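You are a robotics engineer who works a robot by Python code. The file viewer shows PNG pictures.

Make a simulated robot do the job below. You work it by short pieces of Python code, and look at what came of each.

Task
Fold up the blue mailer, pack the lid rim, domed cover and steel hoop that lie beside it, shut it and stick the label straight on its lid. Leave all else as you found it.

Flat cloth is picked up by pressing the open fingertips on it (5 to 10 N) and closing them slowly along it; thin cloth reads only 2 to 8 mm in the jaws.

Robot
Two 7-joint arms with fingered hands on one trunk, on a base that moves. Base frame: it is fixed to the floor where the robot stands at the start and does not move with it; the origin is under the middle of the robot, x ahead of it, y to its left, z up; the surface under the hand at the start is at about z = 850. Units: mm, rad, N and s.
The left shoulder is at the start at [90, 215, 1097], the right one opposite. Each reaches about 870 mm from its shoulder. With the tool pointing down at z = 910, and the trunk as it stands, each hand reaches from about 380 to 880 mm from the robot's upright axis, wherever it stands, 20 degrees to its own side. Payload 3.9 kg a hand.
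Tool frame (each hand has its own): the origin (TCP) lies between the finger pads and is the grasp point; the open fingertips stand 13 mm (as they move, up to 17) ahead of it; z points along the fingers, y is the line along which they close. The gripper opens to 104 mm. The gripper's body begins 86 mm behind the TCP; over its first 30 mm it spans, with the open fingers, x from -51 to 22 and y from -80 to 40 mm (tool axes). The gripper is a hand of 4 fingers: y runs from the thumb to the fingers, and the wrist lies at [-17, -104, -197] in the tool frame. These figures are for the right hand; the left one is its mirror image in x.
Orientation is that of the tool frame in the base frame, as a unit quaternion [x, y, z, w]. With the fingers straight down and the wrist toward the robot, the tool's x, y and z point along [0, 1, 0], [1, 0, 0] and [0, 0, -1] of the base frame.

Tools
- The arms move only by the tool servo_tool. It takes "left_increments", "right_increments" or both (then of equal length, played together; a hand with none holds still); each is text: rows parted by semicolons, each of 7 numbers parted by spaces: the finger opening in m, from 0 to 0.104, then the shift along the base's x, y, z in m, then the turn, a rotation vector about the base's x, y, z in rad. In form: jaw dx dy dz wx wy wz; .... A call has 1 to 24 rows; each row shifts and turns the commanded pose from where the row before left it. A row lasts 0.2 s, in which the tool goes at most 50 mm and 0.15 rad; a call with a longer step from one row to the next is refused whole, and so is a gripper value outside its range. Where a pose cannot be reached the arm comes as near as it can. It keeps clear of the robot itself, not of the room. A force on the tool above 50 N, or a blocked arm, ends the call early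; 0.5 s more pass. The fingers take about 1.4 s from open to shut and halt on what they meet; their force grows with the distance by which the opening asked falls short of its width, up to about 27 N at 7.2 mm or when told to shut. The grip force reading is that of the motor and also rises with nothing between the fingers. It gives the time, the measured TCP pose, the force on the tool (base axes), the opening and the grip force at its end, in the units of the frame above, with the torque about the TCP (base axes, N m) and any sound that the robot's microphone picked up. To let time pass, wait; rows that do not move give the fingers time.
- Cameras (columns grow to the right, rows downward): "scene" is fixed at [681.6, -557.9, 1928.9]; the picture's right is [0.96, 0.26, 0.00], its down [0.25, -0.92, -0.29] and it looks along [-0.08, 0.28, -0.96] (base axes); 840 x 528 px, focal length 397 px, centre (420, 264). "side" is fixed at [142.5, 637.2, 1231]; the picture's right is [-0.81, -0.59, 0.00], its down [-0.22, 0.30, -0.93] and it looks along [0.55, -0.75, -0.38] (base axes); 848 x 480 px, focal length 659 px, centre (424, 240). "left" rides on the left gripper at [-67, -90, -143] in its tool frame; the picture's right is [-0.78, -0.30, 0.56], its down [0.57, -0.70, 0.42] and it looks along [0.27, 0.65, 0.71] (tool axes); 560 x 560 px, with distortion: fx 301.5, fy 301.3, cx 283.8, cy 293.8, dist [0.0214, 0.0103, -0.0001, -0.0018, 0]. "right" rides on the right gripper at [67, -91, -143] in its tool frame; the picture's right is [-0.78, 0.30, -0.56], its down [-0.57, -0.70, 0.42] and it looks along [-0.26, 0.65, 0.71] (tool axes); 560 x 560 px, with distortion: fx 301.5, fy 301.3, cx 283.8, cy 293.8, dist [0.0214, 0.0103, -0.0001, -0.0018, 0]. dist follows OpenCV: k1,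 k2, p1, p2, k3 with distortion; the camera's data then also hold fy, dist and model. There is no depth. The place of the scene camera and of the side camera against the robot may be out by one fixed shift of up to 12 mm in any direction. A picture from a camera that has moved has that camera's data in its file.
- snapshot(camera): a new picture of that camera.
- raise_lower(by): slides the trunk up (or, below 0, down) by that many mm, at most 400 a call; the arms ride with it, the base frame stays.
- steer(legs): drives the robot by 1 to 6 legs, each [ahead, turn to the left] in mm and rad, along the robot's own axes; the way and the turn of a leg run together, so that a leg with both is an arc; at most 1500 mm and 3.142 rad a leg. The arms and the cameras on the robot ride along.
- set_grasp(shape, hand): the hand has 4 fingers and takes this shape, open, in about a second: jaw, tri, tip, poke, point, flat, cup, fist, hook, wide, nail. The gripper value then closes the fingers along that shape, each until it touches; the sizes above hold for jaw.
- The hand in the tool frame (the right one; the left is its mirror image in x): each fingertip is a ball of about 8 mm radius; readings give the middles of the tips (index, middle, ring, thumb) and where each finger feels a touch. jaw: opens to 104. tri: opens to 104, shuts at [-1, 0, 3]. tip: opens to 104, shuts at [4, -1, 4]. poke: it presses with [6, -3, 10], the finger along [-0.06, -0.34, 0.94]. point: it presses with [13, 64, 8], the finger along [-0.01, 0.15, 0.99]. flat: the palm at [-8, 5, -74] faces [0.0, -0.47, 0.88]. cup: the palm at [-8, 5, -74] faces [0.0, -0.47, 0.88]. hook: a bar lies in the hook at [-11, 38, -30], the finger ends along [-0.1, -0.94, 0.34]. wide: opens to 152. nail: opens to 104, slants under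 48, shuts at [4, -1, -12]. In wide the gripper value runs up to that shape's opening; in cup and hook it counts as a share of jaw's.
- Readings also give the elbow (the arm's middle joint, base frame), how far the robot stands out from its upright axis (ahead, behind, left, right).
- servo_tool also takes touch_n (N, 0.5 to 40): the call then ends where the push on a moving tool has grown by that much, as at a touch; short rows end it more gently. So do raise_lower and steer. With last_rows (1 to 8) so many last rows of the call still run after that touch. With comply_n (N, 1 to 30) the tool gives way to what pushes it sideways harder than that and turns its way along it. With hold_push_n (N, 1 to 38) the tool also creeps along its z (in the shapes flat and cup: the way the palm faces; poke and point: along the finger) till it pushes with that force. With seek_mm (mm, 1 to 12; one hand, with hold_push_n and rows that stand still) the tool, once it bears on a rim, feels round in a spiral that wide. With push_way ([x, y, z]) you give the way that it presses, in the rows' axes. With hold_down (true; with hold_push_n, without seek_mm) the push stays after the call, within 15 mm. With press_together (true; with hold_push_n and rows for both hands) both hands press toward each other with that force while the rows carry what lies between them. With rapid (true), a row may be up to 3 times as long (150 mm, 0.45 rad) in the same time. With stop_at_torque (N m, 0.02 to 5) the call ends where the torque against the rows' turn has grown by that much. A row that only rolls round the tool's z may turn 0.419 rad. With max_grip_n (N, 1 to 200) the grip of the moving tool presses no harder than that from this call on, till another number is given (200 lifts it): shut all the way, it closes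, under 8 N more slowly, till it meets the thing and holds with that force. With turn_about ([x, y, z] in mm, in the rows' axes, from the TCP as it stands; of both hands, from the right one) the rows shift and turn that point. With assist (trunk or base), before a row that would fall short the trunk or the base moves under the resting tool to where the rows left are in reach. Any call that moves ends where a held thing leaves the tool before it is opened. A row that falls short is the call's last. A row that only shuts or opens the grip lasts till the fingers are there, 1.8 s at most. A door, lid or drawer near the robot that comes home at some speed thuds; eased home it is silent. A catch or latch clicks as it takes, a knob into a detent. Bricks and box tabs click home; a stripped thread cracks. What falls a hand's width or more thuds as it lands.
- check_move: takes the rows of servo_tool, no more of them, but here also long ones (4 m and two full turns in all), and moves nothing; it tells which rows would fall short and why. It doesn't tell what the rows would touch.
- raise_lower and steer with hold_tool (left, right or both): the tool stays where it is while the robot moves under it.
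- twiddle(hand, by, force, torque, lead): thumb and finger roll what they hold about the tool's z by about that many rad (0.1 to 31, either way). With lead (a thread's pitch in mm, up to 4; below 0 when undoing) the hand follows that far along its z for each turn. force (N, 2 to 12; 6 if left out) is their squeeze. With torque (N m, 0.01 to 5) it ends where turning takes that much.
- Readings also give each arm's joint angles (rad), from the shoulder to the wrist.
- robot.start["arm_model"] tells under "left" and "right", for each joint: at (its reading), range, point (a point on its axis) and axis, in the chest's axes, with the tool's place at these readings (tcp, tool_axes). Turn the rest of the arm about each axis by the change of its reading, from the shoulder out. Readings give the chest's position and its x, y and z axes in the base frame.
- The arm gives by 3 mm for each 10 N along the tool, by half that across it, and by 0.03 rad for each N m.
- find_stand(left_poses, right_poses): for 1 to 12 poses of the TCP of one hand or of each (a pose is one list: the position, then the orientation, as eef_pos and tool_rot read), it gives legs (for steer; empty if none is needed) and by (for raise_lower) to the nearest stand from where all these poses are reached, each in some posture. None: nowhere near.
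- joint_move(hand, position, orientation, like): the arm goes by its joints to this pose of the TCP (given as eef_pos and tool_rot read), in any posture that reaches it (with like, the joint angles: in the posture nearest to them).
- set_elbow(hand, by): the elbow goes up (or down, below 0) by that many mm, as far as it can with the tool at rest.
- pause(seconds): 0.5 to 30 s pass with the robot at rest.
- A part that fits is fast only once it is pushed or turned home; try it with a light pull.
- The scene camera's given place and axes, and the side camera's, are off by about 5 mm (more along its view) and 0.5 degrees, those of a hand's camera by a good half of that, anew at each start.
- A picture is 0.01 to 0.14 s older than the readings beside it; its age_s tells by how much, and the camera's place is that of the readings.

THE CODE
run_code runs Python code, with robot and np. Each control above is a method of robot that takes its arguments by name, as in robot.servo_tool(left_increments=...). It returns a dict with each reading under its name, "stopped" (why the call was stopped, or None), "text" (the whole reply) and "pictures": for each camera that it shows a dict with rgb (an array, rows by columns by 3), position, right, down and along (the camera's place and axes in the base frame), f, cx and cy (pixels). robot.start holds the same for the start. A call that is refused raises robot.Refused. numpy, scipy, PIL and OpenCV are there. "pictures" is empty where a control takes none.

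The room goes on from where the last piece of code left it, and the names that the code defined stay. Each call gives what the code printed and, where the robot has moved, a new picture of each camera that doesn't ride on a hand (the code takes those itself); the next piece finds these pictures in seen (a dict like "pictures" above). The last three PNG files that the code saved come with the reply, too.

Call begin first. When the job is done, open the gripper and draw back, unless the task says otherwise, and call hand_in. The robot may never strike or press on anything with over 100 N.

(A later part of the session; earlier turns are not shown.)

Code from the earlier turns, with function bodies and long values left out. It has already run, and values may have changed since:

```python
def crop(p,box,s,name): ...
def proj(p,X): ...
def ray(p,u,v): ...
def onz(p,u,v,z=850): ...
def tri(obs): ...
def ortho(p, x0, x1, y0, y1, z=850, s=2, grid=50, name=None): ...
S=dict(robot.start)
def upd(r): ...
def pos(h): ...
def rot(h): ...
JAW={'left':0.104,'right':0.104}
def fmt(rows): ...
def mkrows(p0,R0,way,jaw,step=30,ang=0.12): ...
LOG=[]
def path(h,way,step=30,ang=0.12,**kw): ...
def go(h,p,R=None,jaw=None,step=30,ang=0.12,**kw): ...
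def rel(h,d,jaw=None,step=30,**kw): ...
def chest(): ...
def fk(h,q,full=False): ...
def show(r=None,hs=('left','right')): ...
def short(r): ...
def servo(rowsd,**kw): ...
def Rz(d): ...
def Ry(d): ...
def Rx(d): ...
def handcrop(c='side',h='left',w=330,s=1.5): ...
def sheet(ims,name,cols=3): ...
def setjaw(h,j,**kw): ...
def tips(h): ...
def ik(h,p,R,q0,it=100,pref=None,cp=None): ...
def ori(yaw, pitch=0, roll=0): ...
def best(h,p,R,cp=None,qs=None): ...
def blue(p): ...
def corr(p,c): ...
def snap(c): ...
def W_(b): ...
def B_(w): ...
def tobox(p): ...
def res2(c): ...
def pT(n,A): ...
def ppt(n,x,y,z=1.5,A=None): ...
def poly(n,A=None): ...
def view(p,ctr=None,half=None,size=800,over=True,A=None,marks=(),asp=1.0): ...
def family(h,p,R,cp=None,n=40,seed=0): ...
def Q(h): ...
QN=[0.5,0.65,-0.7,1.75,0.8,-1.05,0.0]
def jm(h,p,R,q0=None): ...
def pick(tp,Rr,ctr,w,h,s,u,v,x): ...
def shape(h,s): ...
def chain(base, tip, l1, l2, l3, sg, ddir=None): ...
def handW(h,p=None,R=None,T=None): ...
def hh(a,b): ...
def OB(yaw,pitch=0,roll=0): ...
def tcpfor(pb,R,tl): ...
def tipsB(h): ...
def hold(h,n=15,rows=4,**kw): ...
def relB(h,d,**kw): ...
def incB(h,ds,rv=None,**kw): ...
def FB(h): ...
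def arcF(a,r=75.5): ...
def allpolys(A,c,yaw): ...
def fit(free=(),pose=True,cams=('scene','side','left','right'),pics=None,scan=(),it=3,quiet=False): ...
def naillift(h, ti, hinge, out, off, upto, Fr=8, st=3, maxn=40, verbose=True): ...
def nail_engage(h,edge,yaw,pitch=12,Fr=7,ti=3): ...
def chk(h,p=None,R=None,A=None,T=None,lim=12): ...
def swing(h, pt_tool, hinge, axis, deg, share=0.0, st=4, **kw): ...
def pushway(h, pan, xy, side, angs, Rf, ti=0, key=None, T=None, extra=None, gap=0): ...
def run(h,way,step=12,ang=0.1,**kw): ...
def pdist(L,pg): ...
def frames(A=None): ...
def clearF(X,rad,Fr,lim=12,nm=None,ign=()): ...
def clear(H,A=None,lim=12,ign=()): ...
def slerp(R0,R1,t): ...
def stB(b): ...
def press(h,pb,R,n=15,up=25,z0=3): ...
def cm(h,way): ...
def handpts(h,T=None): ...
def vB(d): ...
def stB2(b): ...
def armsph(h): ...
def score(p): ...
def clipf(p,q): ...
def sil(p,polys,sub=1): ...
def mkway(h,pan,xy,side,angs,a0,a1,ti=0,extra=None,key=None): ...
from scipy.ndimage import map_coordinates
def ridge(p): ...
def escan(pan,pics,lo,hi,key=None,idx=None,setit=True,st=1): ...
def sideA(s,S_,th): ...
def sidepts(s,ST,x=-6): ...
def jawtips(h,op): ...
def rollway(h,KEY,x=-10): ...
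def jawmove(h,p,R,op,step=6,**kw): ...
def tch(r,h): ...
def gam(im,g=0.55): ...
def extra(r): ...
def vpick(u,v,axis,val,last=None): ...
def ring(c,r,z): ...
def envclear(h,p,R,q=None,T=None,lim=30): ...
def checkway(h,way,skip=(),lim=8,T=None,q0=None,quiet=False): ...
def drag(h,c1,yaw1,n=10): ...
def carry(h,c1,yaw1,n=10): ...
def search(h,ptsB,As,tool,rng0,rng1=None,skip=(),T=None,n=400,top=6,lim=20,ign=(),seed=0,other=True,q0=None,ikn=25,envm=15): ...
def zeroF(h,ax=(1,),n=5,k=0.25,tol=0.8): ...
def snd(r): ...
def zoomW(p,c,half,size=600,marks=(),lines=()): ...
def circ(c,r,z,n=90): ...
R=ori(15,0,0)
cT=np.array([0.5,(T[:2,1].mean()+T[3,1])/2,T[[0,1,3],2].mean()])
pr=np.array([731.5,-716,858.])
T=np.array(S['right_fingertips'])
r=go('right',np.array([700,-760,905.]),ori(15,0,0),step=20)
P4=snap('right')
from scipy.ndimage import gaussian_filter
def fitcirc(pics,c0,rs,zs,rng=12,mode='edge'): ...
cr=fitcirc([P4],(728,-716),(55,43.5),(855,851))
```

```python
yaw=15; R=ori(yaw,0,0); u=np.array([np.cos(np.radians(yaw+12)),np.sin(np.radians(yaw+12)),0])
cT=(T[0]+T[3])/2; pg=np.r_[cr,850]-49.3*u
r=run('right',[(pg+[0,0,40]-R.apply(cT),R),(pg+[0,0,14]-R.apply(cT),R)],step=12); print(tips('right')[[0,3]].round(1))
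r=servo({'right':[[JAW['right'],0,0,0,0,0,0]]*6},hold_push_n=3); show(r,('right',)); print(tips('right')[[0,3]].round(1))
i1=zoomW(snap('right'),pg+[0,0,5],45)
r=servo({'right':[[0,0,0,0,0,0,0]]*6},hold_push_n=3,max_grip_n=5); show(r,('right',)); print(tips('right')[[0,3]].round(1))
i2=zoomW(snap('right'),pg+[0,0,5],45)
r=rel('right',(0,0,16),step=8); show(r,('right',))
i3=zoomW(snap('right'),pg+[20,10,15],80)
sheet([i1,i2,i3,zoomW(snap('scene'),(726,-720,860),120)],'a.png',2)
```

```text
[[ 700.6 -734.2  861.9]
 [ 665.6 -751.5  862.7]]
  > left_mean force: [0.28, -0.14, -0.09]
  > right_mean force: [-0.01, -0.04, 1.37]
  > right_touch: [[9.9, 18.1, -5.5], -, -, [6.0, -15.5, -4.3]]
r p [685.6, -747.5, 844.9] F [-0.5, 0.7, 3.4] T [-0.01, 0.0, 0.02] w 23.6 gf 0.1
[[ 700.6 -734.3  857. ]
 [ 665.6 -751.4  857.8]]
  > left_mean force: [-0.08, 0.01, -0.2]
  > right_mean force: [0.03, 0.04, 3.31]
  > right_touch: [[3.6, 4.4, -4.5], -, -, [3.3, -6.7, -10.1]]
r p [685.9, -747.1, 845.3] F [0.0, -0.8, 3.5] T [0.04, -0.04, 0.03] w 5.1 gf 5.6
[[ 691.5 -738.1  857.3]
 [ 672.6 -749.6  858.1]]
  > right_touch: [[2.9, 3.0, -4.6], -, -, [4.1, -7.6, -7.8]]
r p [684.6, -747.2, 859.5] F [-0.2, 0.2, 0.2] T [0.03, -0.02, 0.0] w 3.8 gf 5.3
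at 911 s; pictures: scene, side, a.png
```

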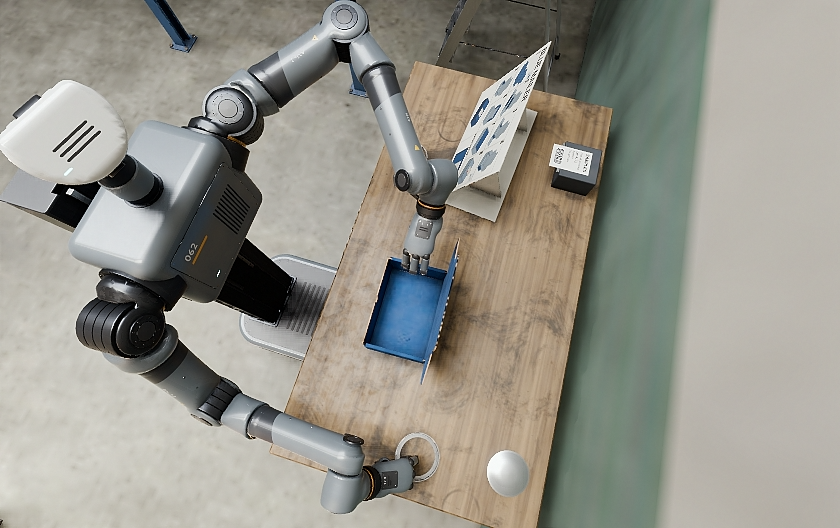

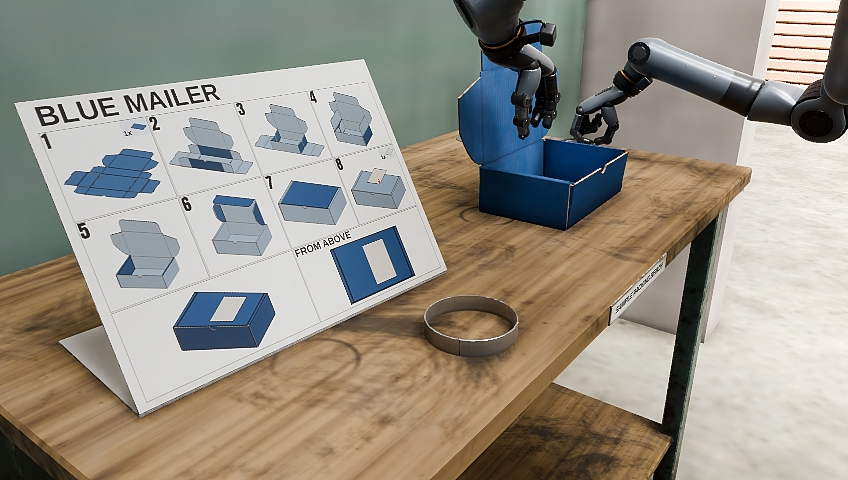

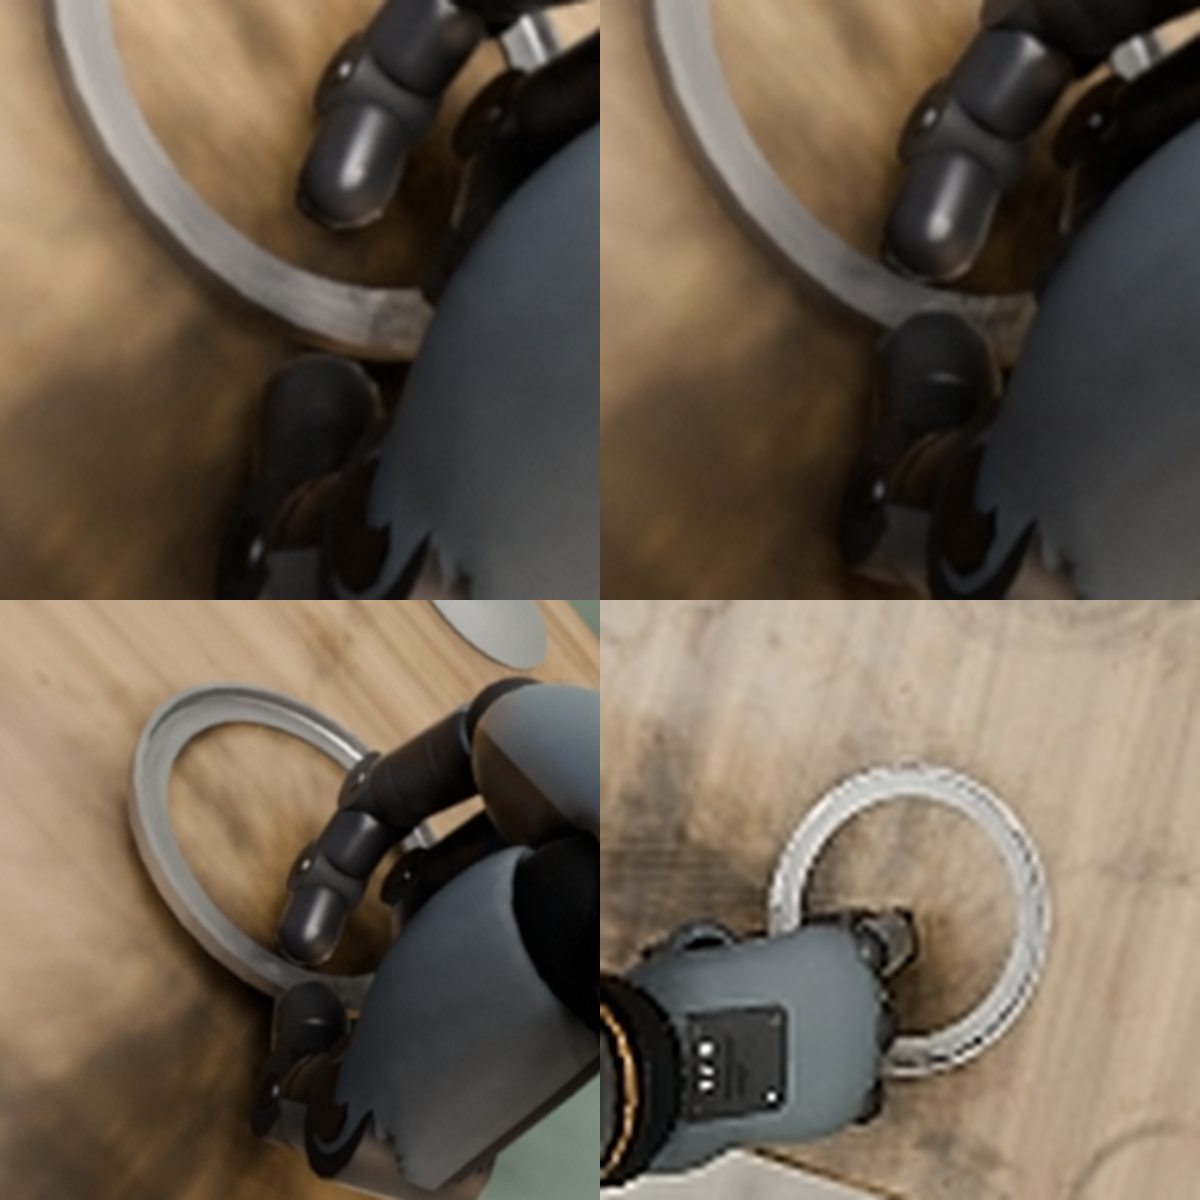

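```python
ims=[]
for k in range(4):
    r=rel('right',(2,1,14),step=4); print(r['stopped'],S['right_grip_width'],S['right_finger_force'],r.get('right_touch'))
    ims.append(zoomW(snap('right'),tips('right')[[0,3]].mean(0)+[20,10,-15],80))
    if short(r): break
sheet(ims,'a.png',2)
```

```text
stopped in row 4 (right hand): the held thing left the tool; the commanded pose is now the measured one 0.2 5.3 None
at 912 s; pictures: scene, side, a.png
```

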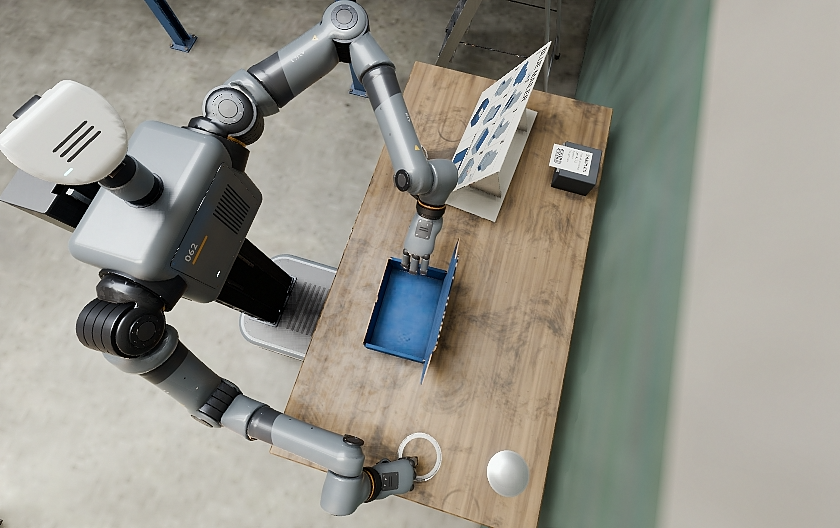

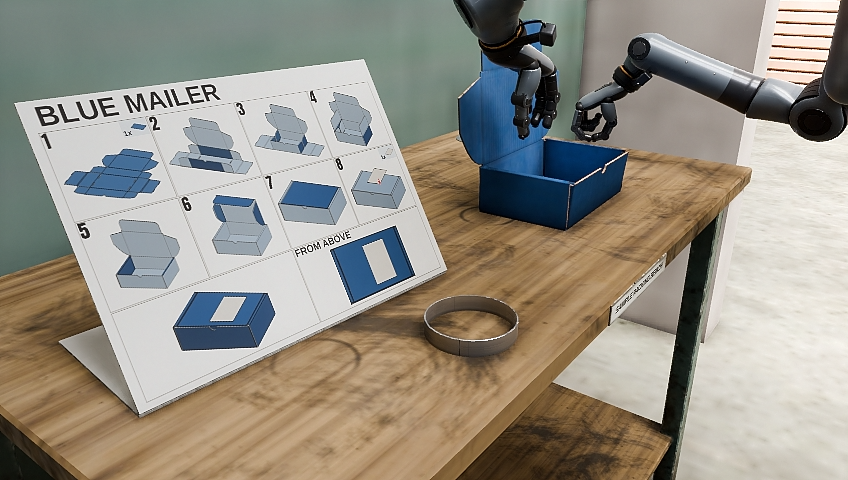

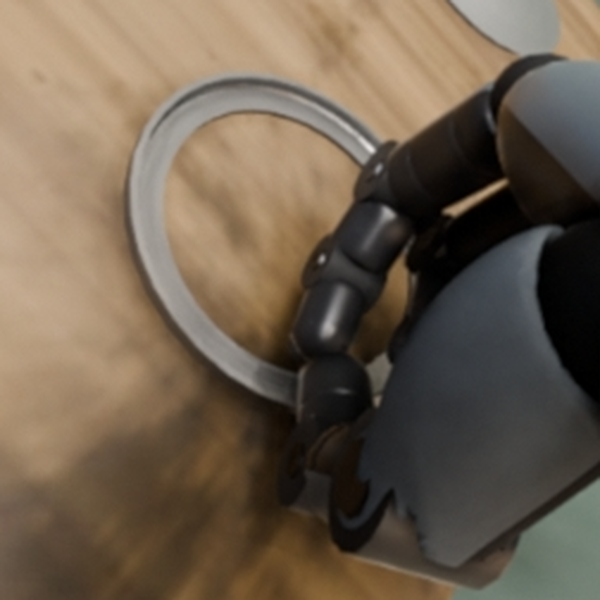

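```python
r=go('right',np.array([700,-760,905.]),ori(15,0,0),step=15)
P4=snap('right'); cr=fitcirc([P4],(730,-720),(55,43.5),(855,851)); print(cr)
r=rel('right',(10,15,10))
shape('right','wide')
for j in (0.130,0.122,0.116,0.110,0.104,0.098):
    r=servo({'right':[[j,0,0,0,0,0,0]]*2},max_grip_n=200); print(j,S['right_grip_width'],S['right_fingertips'])
sheet([zoomW(P4,(*cr,853),70,lines=[circ(cr,55,855.5),circ(cr,43.5,851)])],'a.png',1)
```

```text
[ 730.75 -724.75]
0.13 132.1 [[13.9, 71.8, -5.0], [-11.1, 72.1, -3.8], [-35.3, 72.0, -7.9], [0.0, -73.0, -4.9]]
0.122 121.7 [[12.4, 68.1, -1.2], [-11.2, 68.5, -1.2], [-36.6, 68.9, -5.5], [-0.4, -69.5, -4.5]]
0.116 115.8 [[12.9, 63.2, 0.0], [-10.8, 64.9, 1.2], [-35.0, 66.3, -3.0], [-1.0, -61.9, -1.6]]
0.11 112.2 [[12.5, 61.0, 1.3], [-10.8, 63.4, 2.8], [-35.2, 62.2, -1.2], [0.0, -60.7, 0.3]]
0.104 97.0 [[12.2, 58.9, 3.9], [-11.3, 59.7, 3.8], [-34.5, 60.8, 0.0], [0.3, -59.5, 0.9]]
0.098 97.7 [[11.5, 56.7, 3.5], [-10.0, 57.3, 4.2], [-34.0, 57.1, 0.3], [-0.9, -57.6, 1.8]]
at 926 s; pictures: scene, side, a.png
```

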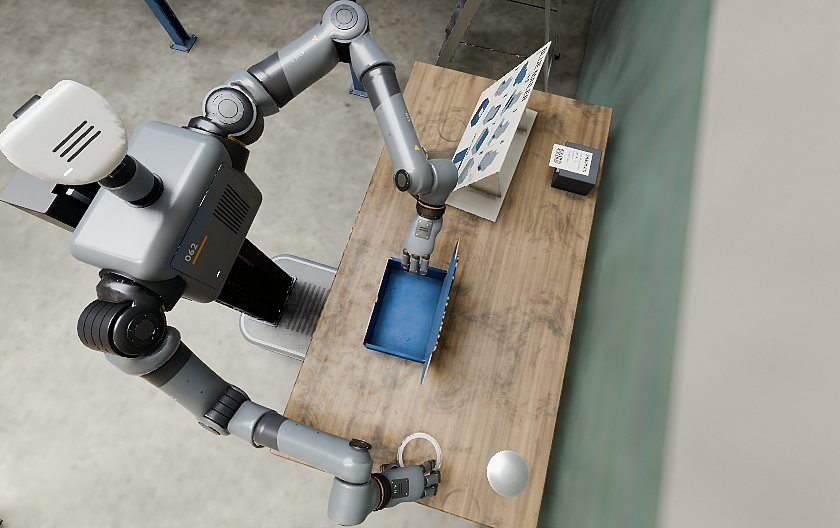

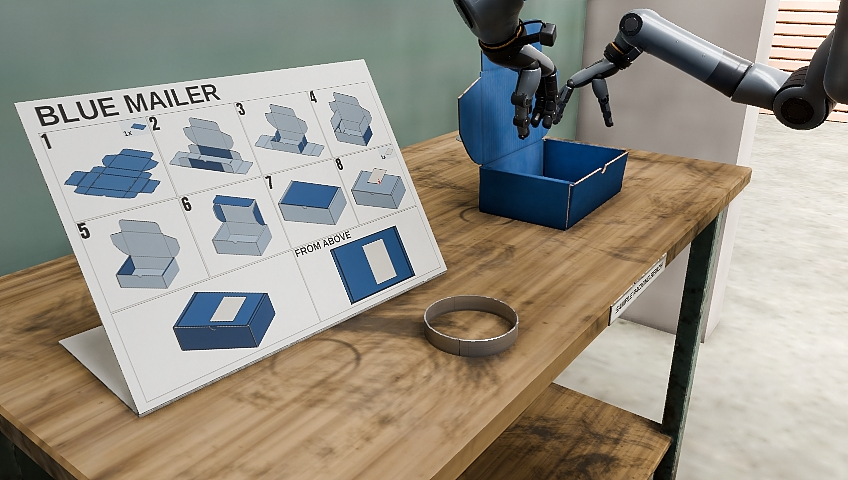

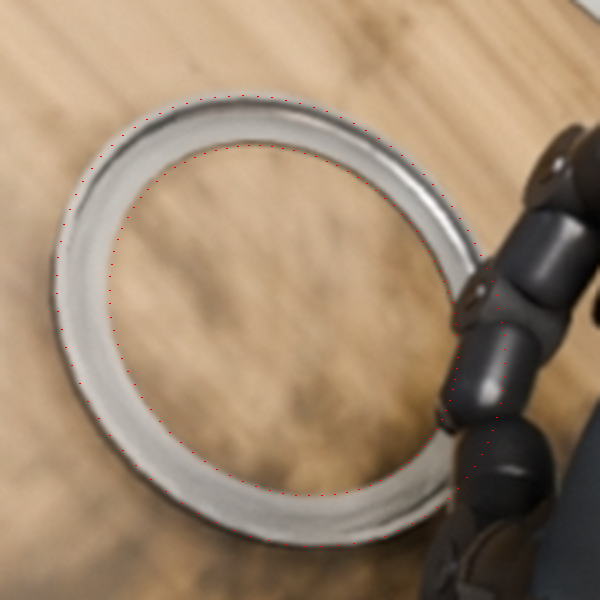

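```python
Tc=np.array([[12.6,62,1.1],[-10.9,63.3,2.4],[0,-61.5,-0.6]])
best=min(((np.ptp(ori(15,pi,ro).apply(Tc)[:,2]),pi,ro) for pi in np.arange(-4,4,.2) for ro in np.arange(-6,6,.2))); print(best)
R=ori(15,best[1]+0.3,best[2]*0.7); cT=np.array([0.4,0.5,0.6])
r=setjaw('right',0.128); r=setjaw('right',0.121)
pr=np.r_[cr,858.]
r=run('right',[(pr+[0,0,35]-R.apply(cT),R),(pr+[0,0,4]-R.apply(cT),R)],step=10); print(tips('right').round(1))
r=rel('right',(0,0,-12),step=1,touch_n=3); print(tips('right').round(1),FB('right'),tch(r,'right'))
r=rel('right',(0,0,-0.7)); print(FB('right'),tch(r,'right'))
r=servo({'right':[[0.095,0,0,0,0,0,0]]*4},max_grip_n=6); show(r,('right',)); print(tips('right').round(1))
sheet([zoomW(snap('right'),(*cr,855),90)],'a.png',1)
```

```text
(np.float64(0.2233277964338935), np.float64(1.2000000000000046), np.float64(-3.1999999999999975))
[[ 792.1 -696.8  863.6]
 [ 799.  -719.8  863.2]
 [ 805.2 -743.6  868.2]
 [ 664.3 -743.6  862.6]]
[[ 786.9 -699.   857.2]
 [ 795.5 -721.7  858.7]
 [ 805.8 -744.6  864.9]
 [ 670.  -744.6  857.2]] [-0.9  0.6  4.1] ['-', '-', '-', 'x']
[ 0.8 -0.5  1.2] ['-', 'x', '-', 'x']
  > left_mean force: [-0.04, 0.05, -0.17]
  > right_mean force: [0.02, -0.06, 1.68]
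  > right_touch: [-, [-7.2, 72.3, 6.7], -, [0.7, -68.9, 4.2]]
r p [730.0, -727.4, 854.7] F [-0.5, -0.5, 2.2] T [-0.04, 0.05, 0.07] w 121.8 gf 0.0
[[ 791.2 -697.3  858.8]
 [ 798.1 -720.3  857.2]
 [ 804.7 -744.2  862.5]
 [ 662.7 -746.   857. ]]
at 939 s; pictures: scene, side, a.png
```

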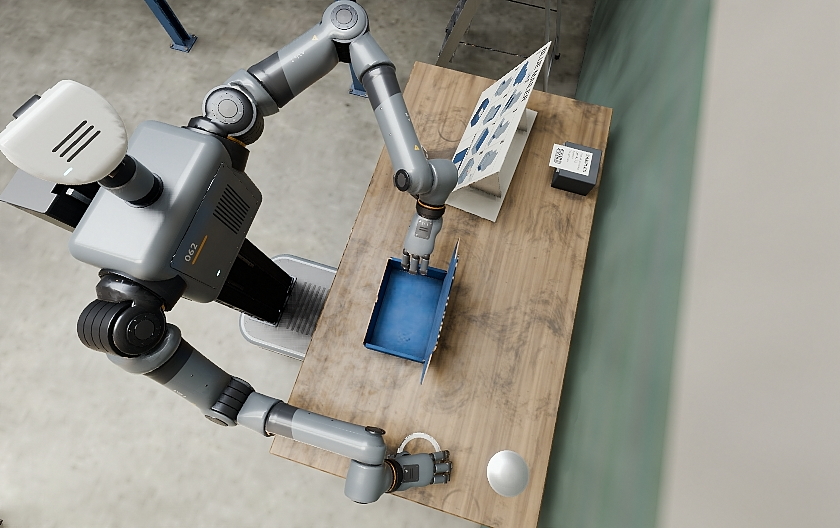

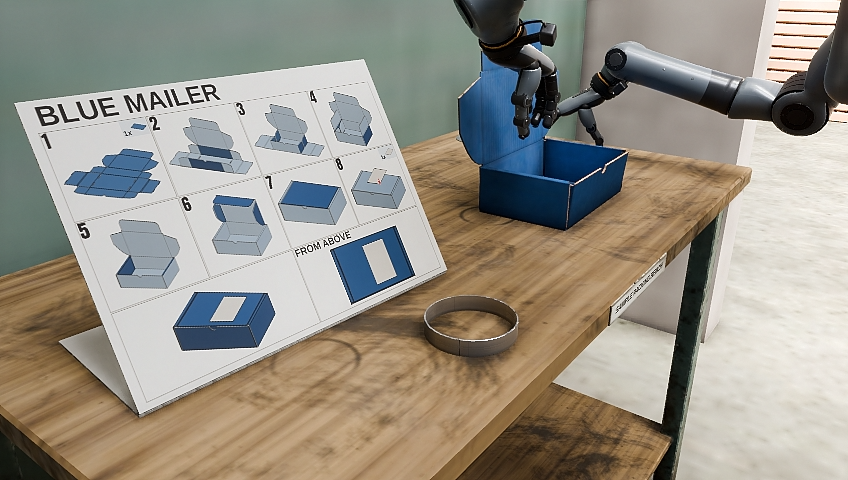

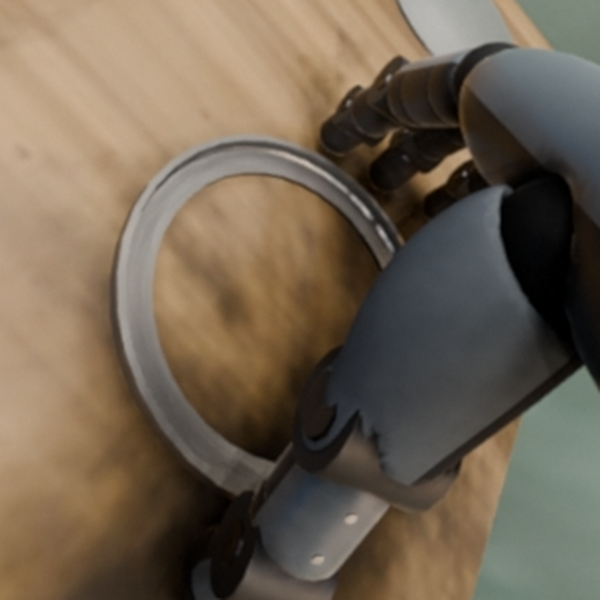

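```python
print(JAW, LOG[-1][:600])
for k in range(4):
    r=servo({'right':[[0.095,0,0,0,0,0,0]]*4},max_grip_n=6); print(r['stopped'],S['right_grip_width'],S['right_finger_force'],FB('right'),r.get('right_touch'),tips('right')[[0,1,3]].round(1).tolist())
    if S['right_finger_force']>5 or short(r): break
sheet([zoomW(snap('right'),(*cr,855),90)],'a.png',1)
```

```text
{'left': 0.04, 'right': 0.095} t: 939.0
left_eef_pos: [589.6, -267.5, 1007.0]
left_tool_rot: [0.999, -0.002, 0.001, 0.051]
left_wrist_force: [-0.5, -0.5, -0.2]
left_mean force: [-0.04, 0.05, -0.17]
left_wrist_torque: [0.01, 0.01, 0.0]
left_grip_width: 40.5
left_finger_force: 0.1
left_shape: jaw
left_fingertips: [[-9.0, 28.2, 4.1], [10.4, 28.2, 2.6], [32.1, 28.3, 0.4], [0.0, -29.1, 2.9]]
left_joint angles: [1.271, 1.368, -1.333, 2.033, 2.185, -0.806, -0.908]
left_elbow: [350.1, 76.3, 1290.8]
right_eef_pos: [730.0, -727.4, 854.7]
right_tool_rot: [0.609, 0.793, -0.001, 0.022]
right_wrist_force: [-0.5, -0.5, 2.2]
right_mean for
None 120.6 0.0 [-0.3 -0.2  2.1] [None, [-6.2, 72.0, 7.0], None, [0.3, -68.9, 3.7]] [[791.6, -696.9, 859.0], [798.5, -720.0, 857.4], [663.0, -745.3, 857.2]]
None 121.8 0.1 [ 0.1 -0.3  1.8] [None, [-6.8, 71.9, 6.9], None, [0.4, -69.2, 3.7]] [[791.6, -697.0, 859.0], [798.5, -720.1, 857.5], [663.0, -745.4, 856.9]]
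None 121.9 0.0 [1.  0.1 1.8] [None, [-6.9, 72.0, 7.3], None, [0.0, -68.9, 3.7]] [[791.6, -697.1, 859.0], [798.5, -720.2, 857.5], [663.0, -745.5, 856.9]]
None 123.4 0.1 [0.2 0.6 2.3] [None, None, None, [-1.0, -69.0, 4.5]] [[791.6, -697.0, 859.1], [798.5, -720.1, 857.4], [663.1, -744.0, 856.1]]
at 943 s; pictures: scene, side, a.png
```

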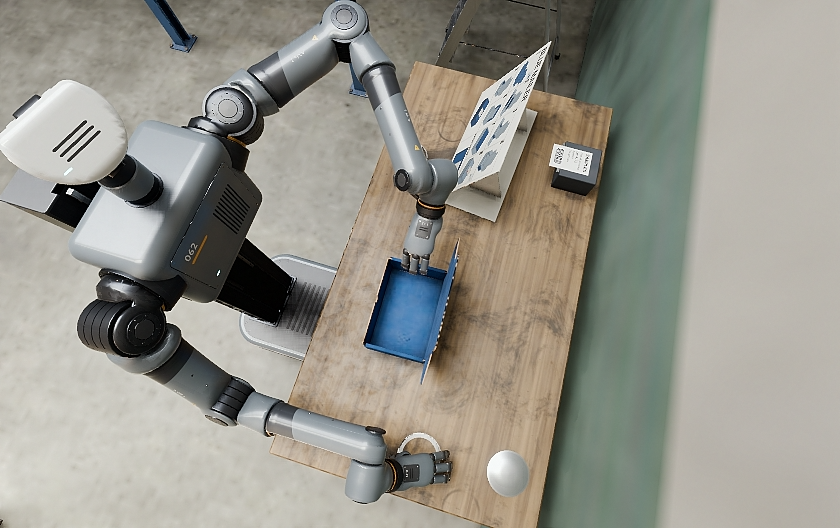

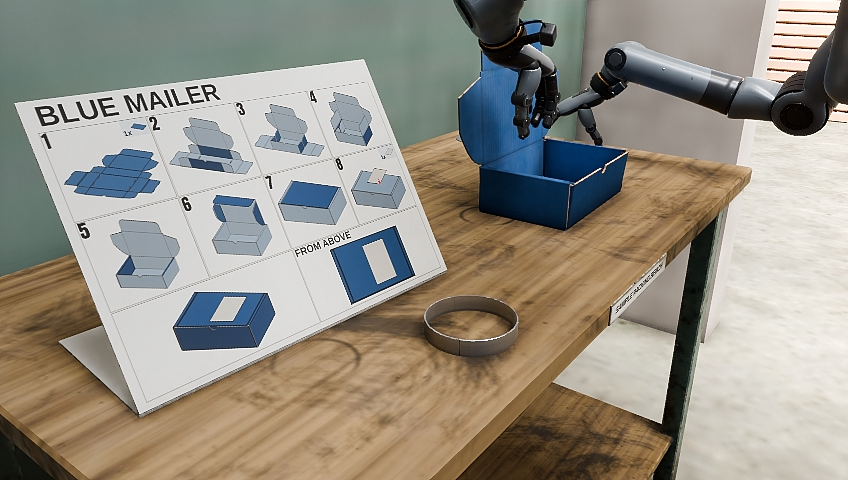

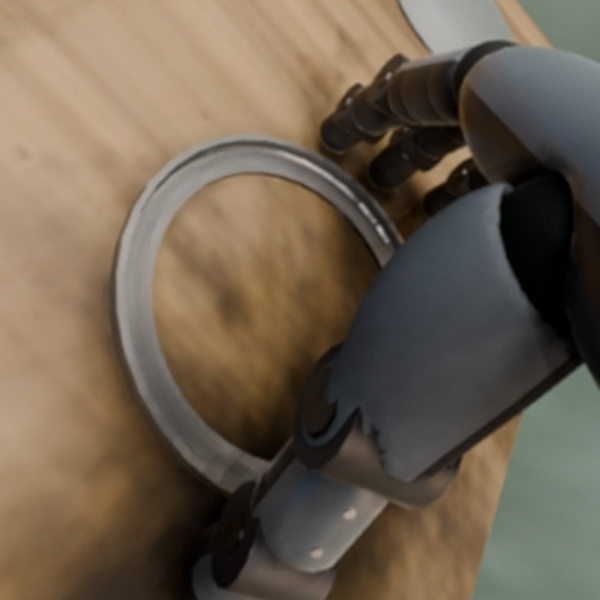

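```python
for k in range(9):
    r=servo({'right':[[0.095,0,0,0.0008,0,0,0]]+[[0.095,0,0,0,0,0,0]]*3},max_grip_n=6); print(r['stopped'],pos('right')[2],S['right_grip_width'],S['right_finger_force'],FB('right'),r.get('right_touch'),tips('right')[[0,1,3]].round(1).tolist())
    if S['right_finger_force']>4 or short(r): break
sheet([zoomW(snap('right'),(*cr,855),90)],'a.png',1)
```

```text
None 855.3 121.8 0.0 [-0.7 -0.4  0.7] [None, None, None, [1.5, -68.9, 3.6]] [[791.3, -697.3, 859.5], [798.2, -720.4, 857.8], [663.7, -744.9, 857.3]]
None 855.3 123.3 0.0 [0.2 0.7 0.4] [None, None, None, [-0.1, -70.0, 4.0]] [[791.7, -697.0, 859.4], [798.6, -720.1, 857.8], [663.1, -745.0, 857.6]]
None 856.5 122.3 0.1 [0.3 0.3 0.5] None [[792.2, -696.3, 860.8], [799.1, -719.4, 859.2], [663.7, -744.8, 858.9]]
None 858.3 122.3 0.0 [0.7 0.4 0.5] None [[792.3, -696.3, 862.6], [799.2, -719.4, 861.0], [663.8, -744.8, 860.7]]
None 859.7 122.3 0.1 [-0.8  0.5 -0.6] None [[793.0, -697.0, 864.0], [799.9, -720.1, 862.4], [664.5, -745.5, 862.1]]
None 859.5 122.3 0.2 [ 0.2  0.3 -0.3] None [[793.2, -697.0, 863.8], [800.1, -720.1, 862.2], [664.7, -745.5, 861.9]]
None 859.0 122.3 0.0 [0.  0.4 0.1] None [[792.8, -696.6, 863.3], [799.7, -719.7, 861.7], [664.3, -745.1, 861.4]]
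None 860.4 122.3 0.1 [-0.2 -0.1  0. ] None [[793.2, -697.2, 864.6], [800.1, -720.3, 863.0], [664.7, -745.6, 862.9]]
None 862.1 122.3 0.1 [ 0.4 -0.   0.9] None [[792.0, -696.8, 866.3], [798.9, -719.9, 864.7], [663.5, -745.2, 864.6]]
at 953 s; pictures: scene, side, a.png
```

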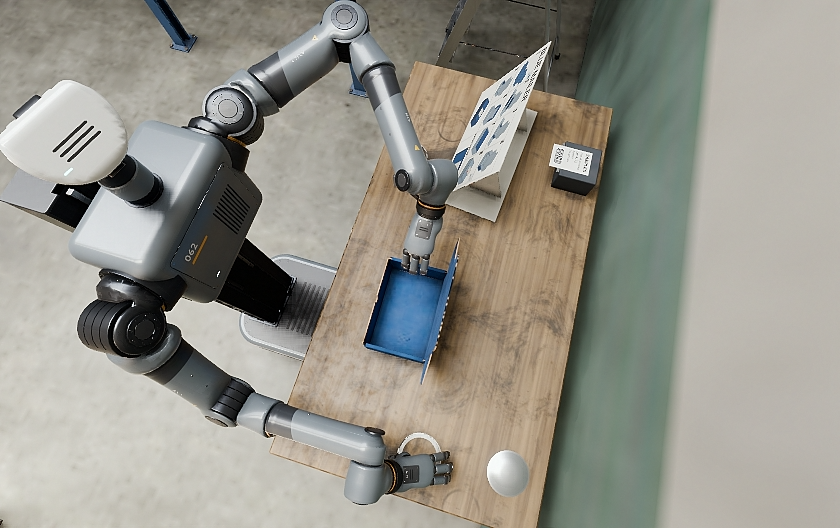

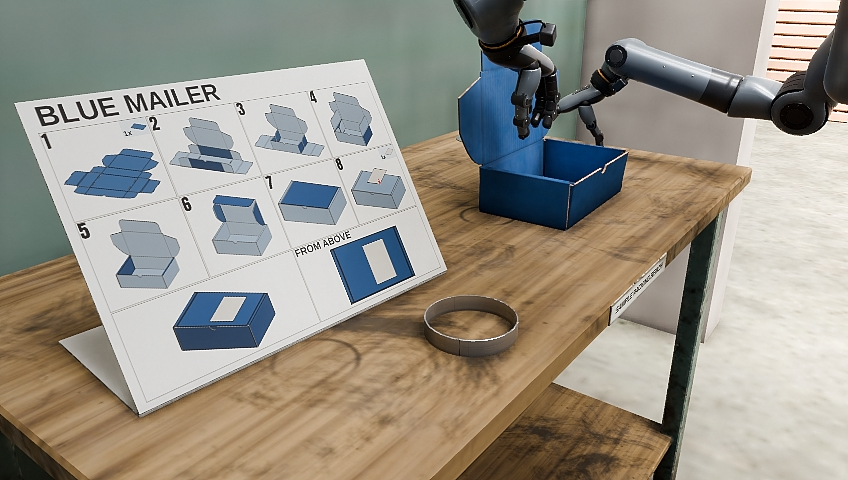

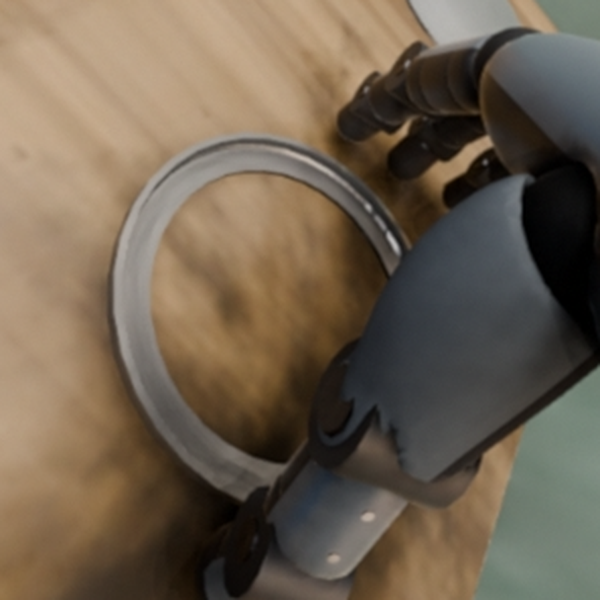

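```python
r=setjaw('right',0.130,max_grip_n=200); r=setjaw('right',0.120)
r=go('right',np.array([cr[0]-0.6,cr[1]-0.4,858.5]),R,step=2); r=setjaw('right',0.120); print(pos('right'),tips('right')[[0,1,3]].round(1).tolist(),FB('right'))
r=servo({'right':[[0.0,0,0,0,0,0,0]]*3},max_grip_n=8); print(r['stopped'],pos('right')[2],S['right_grip_width'],S['right_finger_force'],FB('right'),r.get('right_touch'),tips('right')[[0,1,3]].round(1).tolist())
sheet([zoomW(snap('right'),(*cr,855),90)],'a.png',1)
```

```text
[ 730.6 -725.6  858.6] [[792.0, -695.5, 861.7], [798.6, -718.8, 861.6], [664.3, -742.0, 860.1]] [ 0.3 -0.3  1.4]
None 860.1 106.3 0.1 [0.9 1.5 3.4] [None, [-6.4, 57.7, 11.8], None, None] [[783.7, -697.3, 857.8], [787.5, -720.8, 858.8], [666.7, -740.6, 858.9]]
at 959 s; pictures: scene, side, a.png
```

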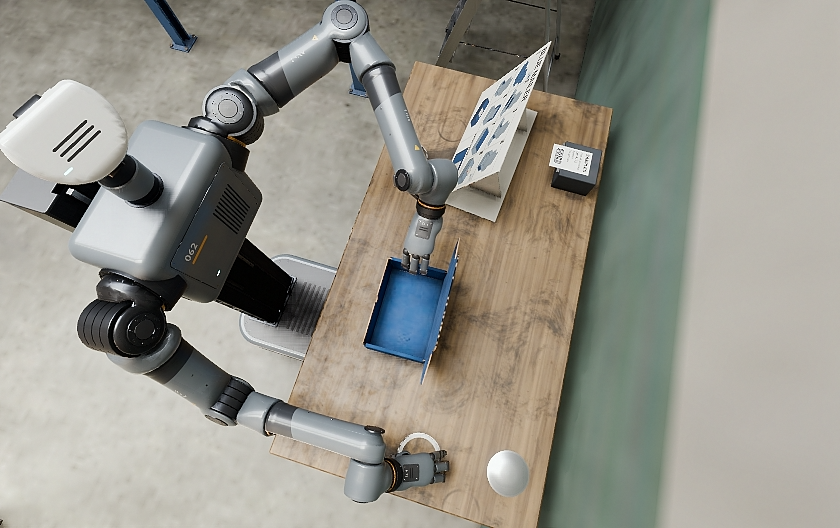

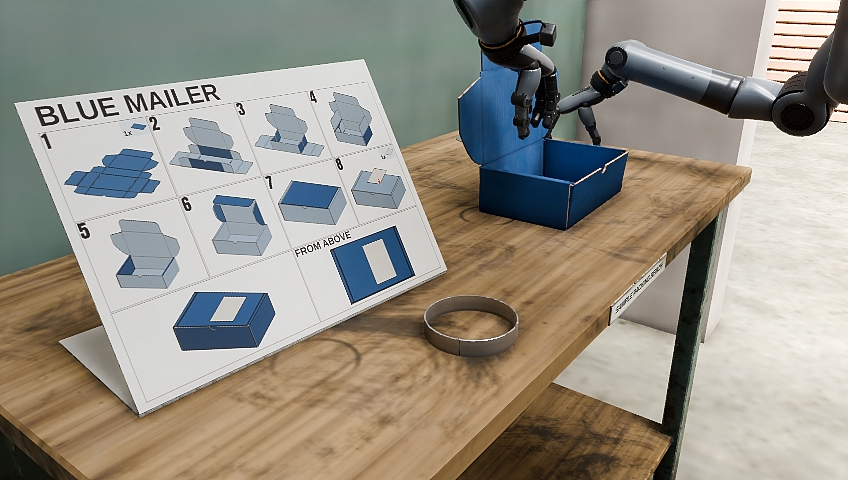

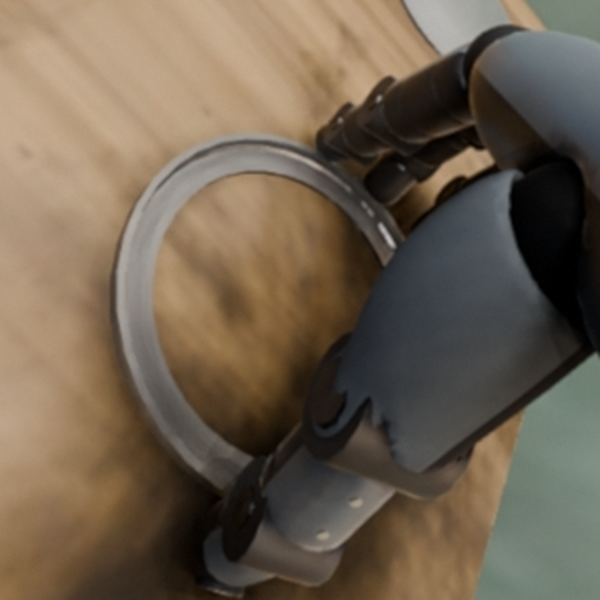

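```python
for k in range(3):
    r=servo({'right':[[0.0,0,0,0,0,0,0]]*4},max_grip_n=8); print(r['stopped'],pos('right')[2],S['right_grip_width'],S['right_finger_force'],FB('right'),r.get('right_touch'),tips('right').round(1).tolist())
    if S['right_finger_force']>4 or short(r): break
sheet([zoomW(snap('right'),(*cr,855),90)],'a.png',1)
```

```text
None 859.7 100.4 7.9 [-0.5 -0.3  5.3] [[11.2, 50.4, 4.2], [-8.7, 51.4, 5.6], None, [1.0, -55.9, 1.1]] [[782.1, -699.7, 857.9], [786.9, -722.4, 858.5], [788.1, -745.0, 862.7], [670.6, -741.4, 857.8]]
at 960 s; pictures: scene, side, a.png
```

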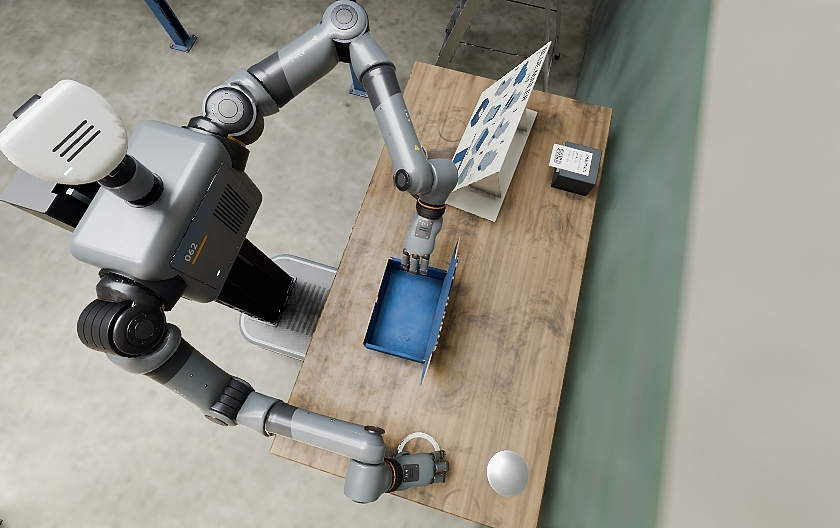

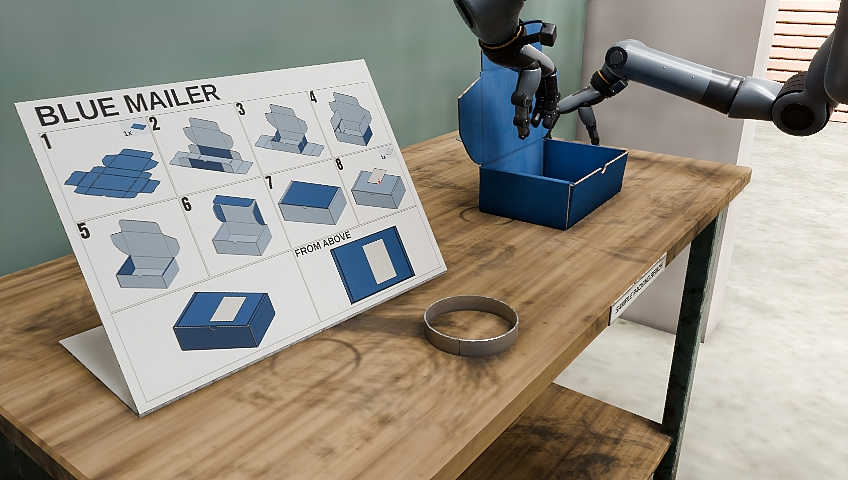

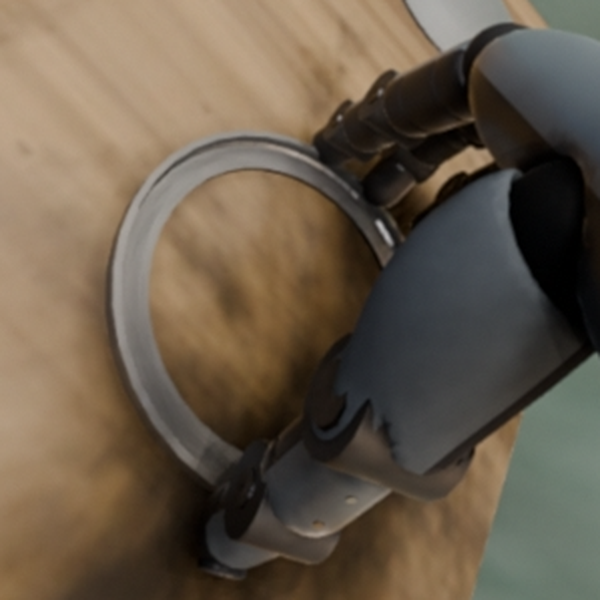

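```python
def st(r,h='right'): print(r['stopped'],pos(h),'w',S[h+'_grip_width'],'gf',S[h+'_finger_force'],FB(h),r.get(h+'_touch'),snd(r))
r=rel('right',(0,0,10),step=1.5); st(r)
if not short(r):
    r=rel('right',(0,0,12),step=3); st(r)
    r=upd(robot.pause(seconds=3)); st(r)
sheet([zoomW(snap('right'),(*cr,875),90),zoomW(snap('side'),(*cr,875),120)],'a.png',2)
```

```text
stopped in row 7 (right hand): the held thing left the tool; the commanded pose is now the measured one [ 730.  -724.7  870.5] w 80.9 gf 8.2 [-1.2 -0.5  1.5] [None, None, None, [1.5, -49.8, 11.9]] []
at 963 s; pictures: scene, side, a.png
```

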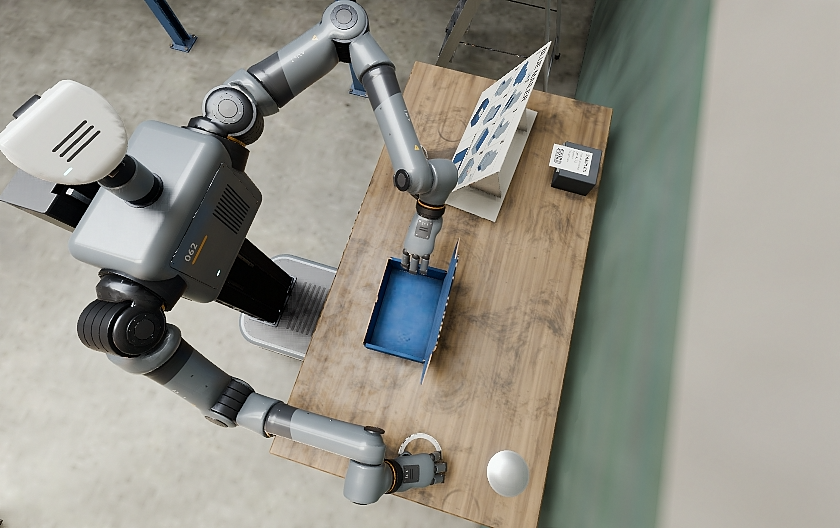

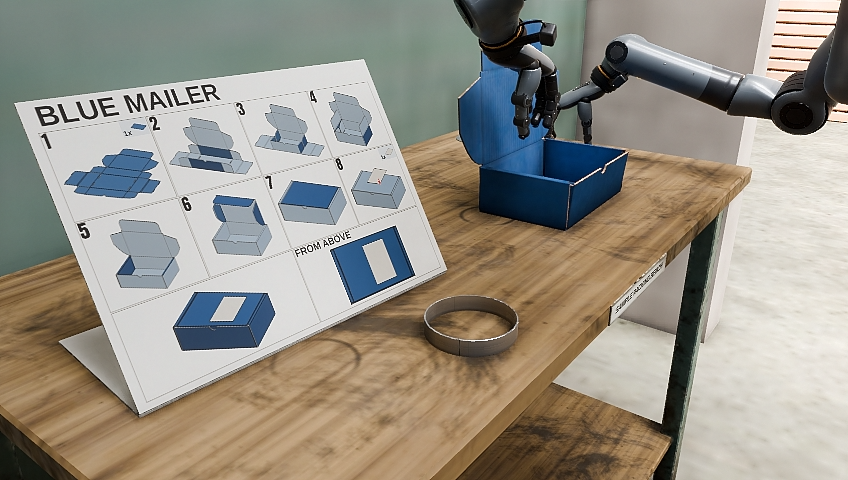

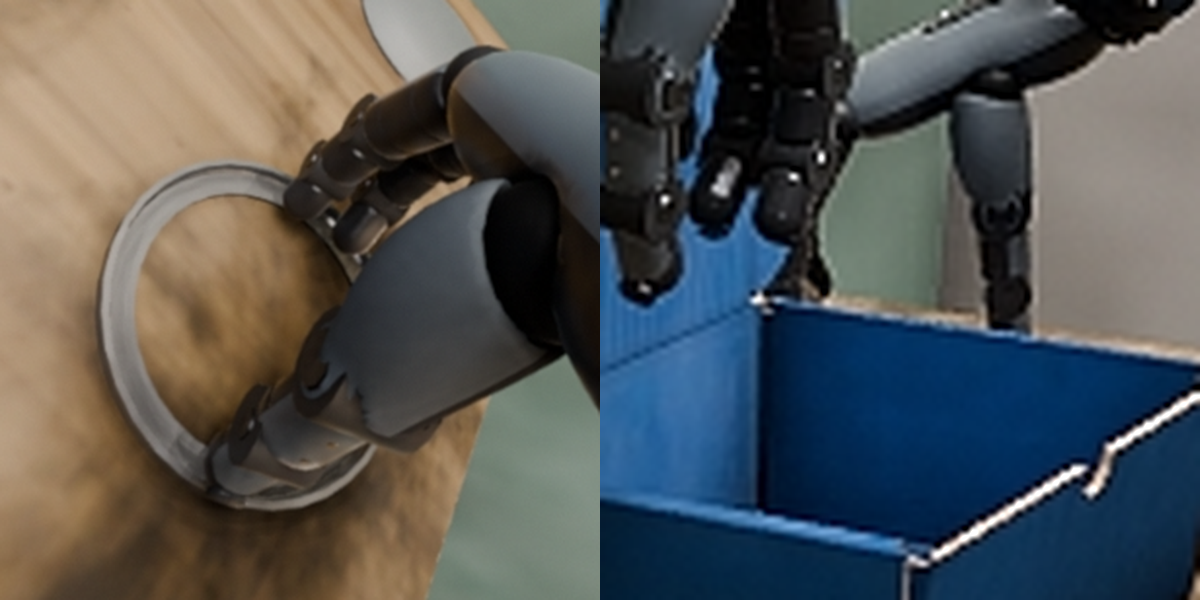

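```python
r=setjaw('right',0.09,max_grip_n=200)
r=rel('right',(0,0,30),step=8); r=go('right',np.array([700,-770,915.]),ori(15,0,0),step=15)
shape('right','tip'); r=setjaw('right',0.06); print(S['right_fingertips'])
P4=snap('right'); cr=fitcirc([P4],(730,-724),(54.5,43.5),(856,851)); print(cr)
PS=snap('scene')
for bx in (90,0,-60,-120):
    c,A_=chest(); cp=(c+[bx-90,0,0],A_)
    for dz in (0,-120):
        cp2=(cp[0]+[0,0,dz],A_); out=[]
        for p_,R_ in [((340,-700,850),ori(20,75,0)),((340,-700,850),ori(0,85,0)),((338,-620,840),ori(10,0,0)),((600,-430,870),ori(75,0,0)),((600,-420,930),ori(75,35,0))]:
            q,e,m,el=ik('right',np.array(p_,float),R_,QN,cp=cp2); out.append((round(e),round(m,2),round(el[2])))
        print(bx,dz,out)
```

```text
[[9.3, 34.0, 4.8], [-11.7, -3.0, -46.5], [-30.5, -7.4, -54.2], [0.7, -35.5, 2.9]]
[ 725.75 -726.75]
90 0 [(0, np.float64(0.45), 1131), (0, np.float64(0.35), 1063), (0, np.float64(0.03), 1262), (0, np.float64(0.62), 1091), (0, np.float64(0.59), 1008)]
90 -120 [(0, np.float64(0.13), 954), (0, np.float64(0.03), 988), (316, np.float64(0.0), 1010), (0, np.float64(0.45), 1039), (0, np.float64(0.39), 919)]
0 0 [(0, np.float64(0.66), 1099), (0, np.float64(0.52), 1025), (0, np.float64(0.1), 1196), (0, np.float64(0.98), 1100), (0, np.float64(0.83), 1022)]
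0 -120 [(0, np.float64(0.23), 987), (0, np.float64(0.25), 939), (188, np.float64(0.0), 891), (0, np.float64(0.85), 1043), (0, np.float64(0.77), 935)]
-60 0 [(0, np.float64(0.75), 1070), (0, np.float64(0.65), 1002), (0, np.float64(0.19), 1120), (0, np.float64(0.84), 1114), (0, np.float64(0.74), 1051)]
-60 -120 [(0, np.float64(0.42), 991), (0, np.float64(0.43), 908), (72, np.float64(0.0), 978), (0, np.float64(0.83), 1048), (0, np.float64(0.86), 958)]
-120 0 [(0, np.float64(0.88), 1045), (0, np.float64(0.79), 984), (0, np.float64(0.33), 1073), (19, np.float64(0.57), 1155), (0, np.float64(0.47), 1136)]
-120 -120 [(0, np.float64(0.53), 976), (0, np.float64(0.6), 882), (0, np.float64(0.07), 1002), (0, np.float64(0.73), 1074), (0, np.float64(0.76), 1003)]
at 970 s; pictures: scene, side
```

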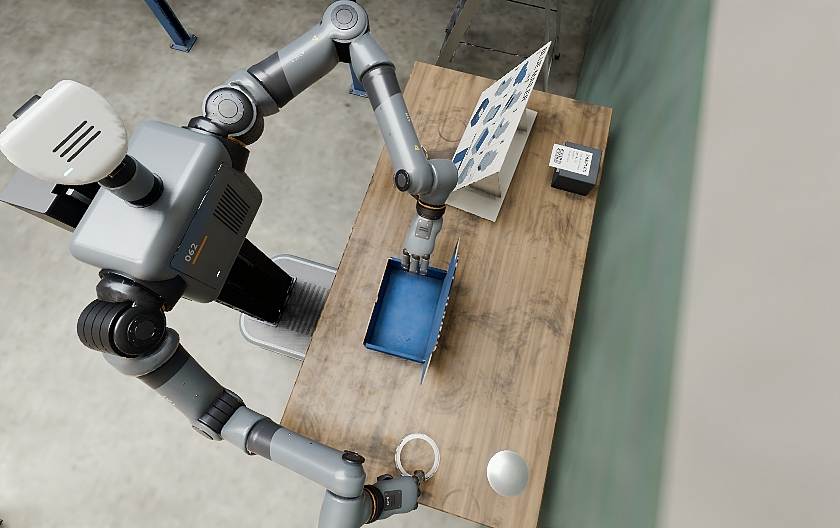

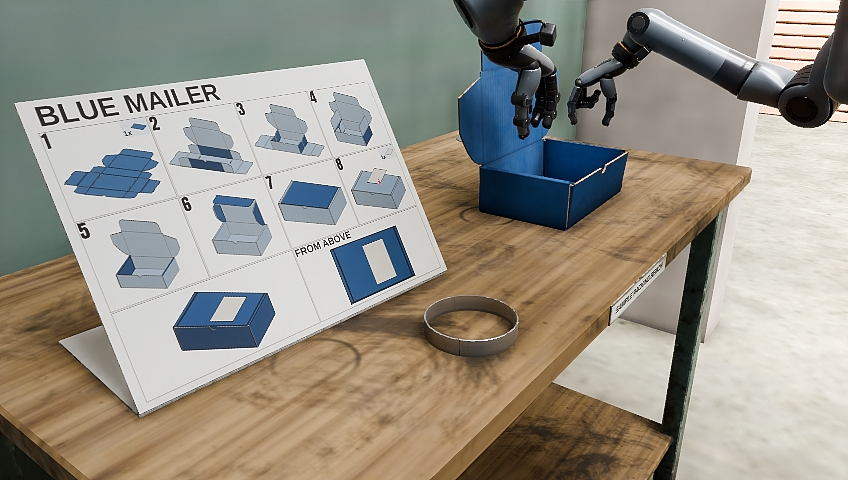

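```python
r=setjaw('right',0.069); T=np.array(S['right_fingertips']); print(T[[0,3]])
R=ori(-3,1.3,0); cT=(T[0]+T[3])/2
pr=np.r_[cr,860.3]
r=run('right',[(pr+[0,0,35]-R.apply(cT),R),(pr-R.apply(cT),R)],step=8); st(r); print(tips('right')[[0,3]].round(1))
r=rel('right',(-30,4,0),step=4); st(r)
P4=snap('right'); c2=fitcirc([P4],cr+[-26,3],(54.5,43.5),(856,851)); print(c2)
sheet([zoomW(P4,(*c2,855),90,lines=[circ(c2,54.5,856)])],'a.png',1)
```

```text
[[ 11.1  41.    5.5]
 [ -0.2 -43.    2.9]]
None [ 727.2 -733.1  866.7] w 71.1 gf 0.0 [-0.6 -0.9 -0.5] None []
[[ 768.8 -724.1  862. ]
 [ 684.3 -731.   863. ]]
None [ 696.1 -730.3  865.6] w 71.0 gf 0.0 [-0.5 -0.1  0.4] None []
[ 696.5 -724.5]
at 976 s; pictures: scene, side, a.png
```

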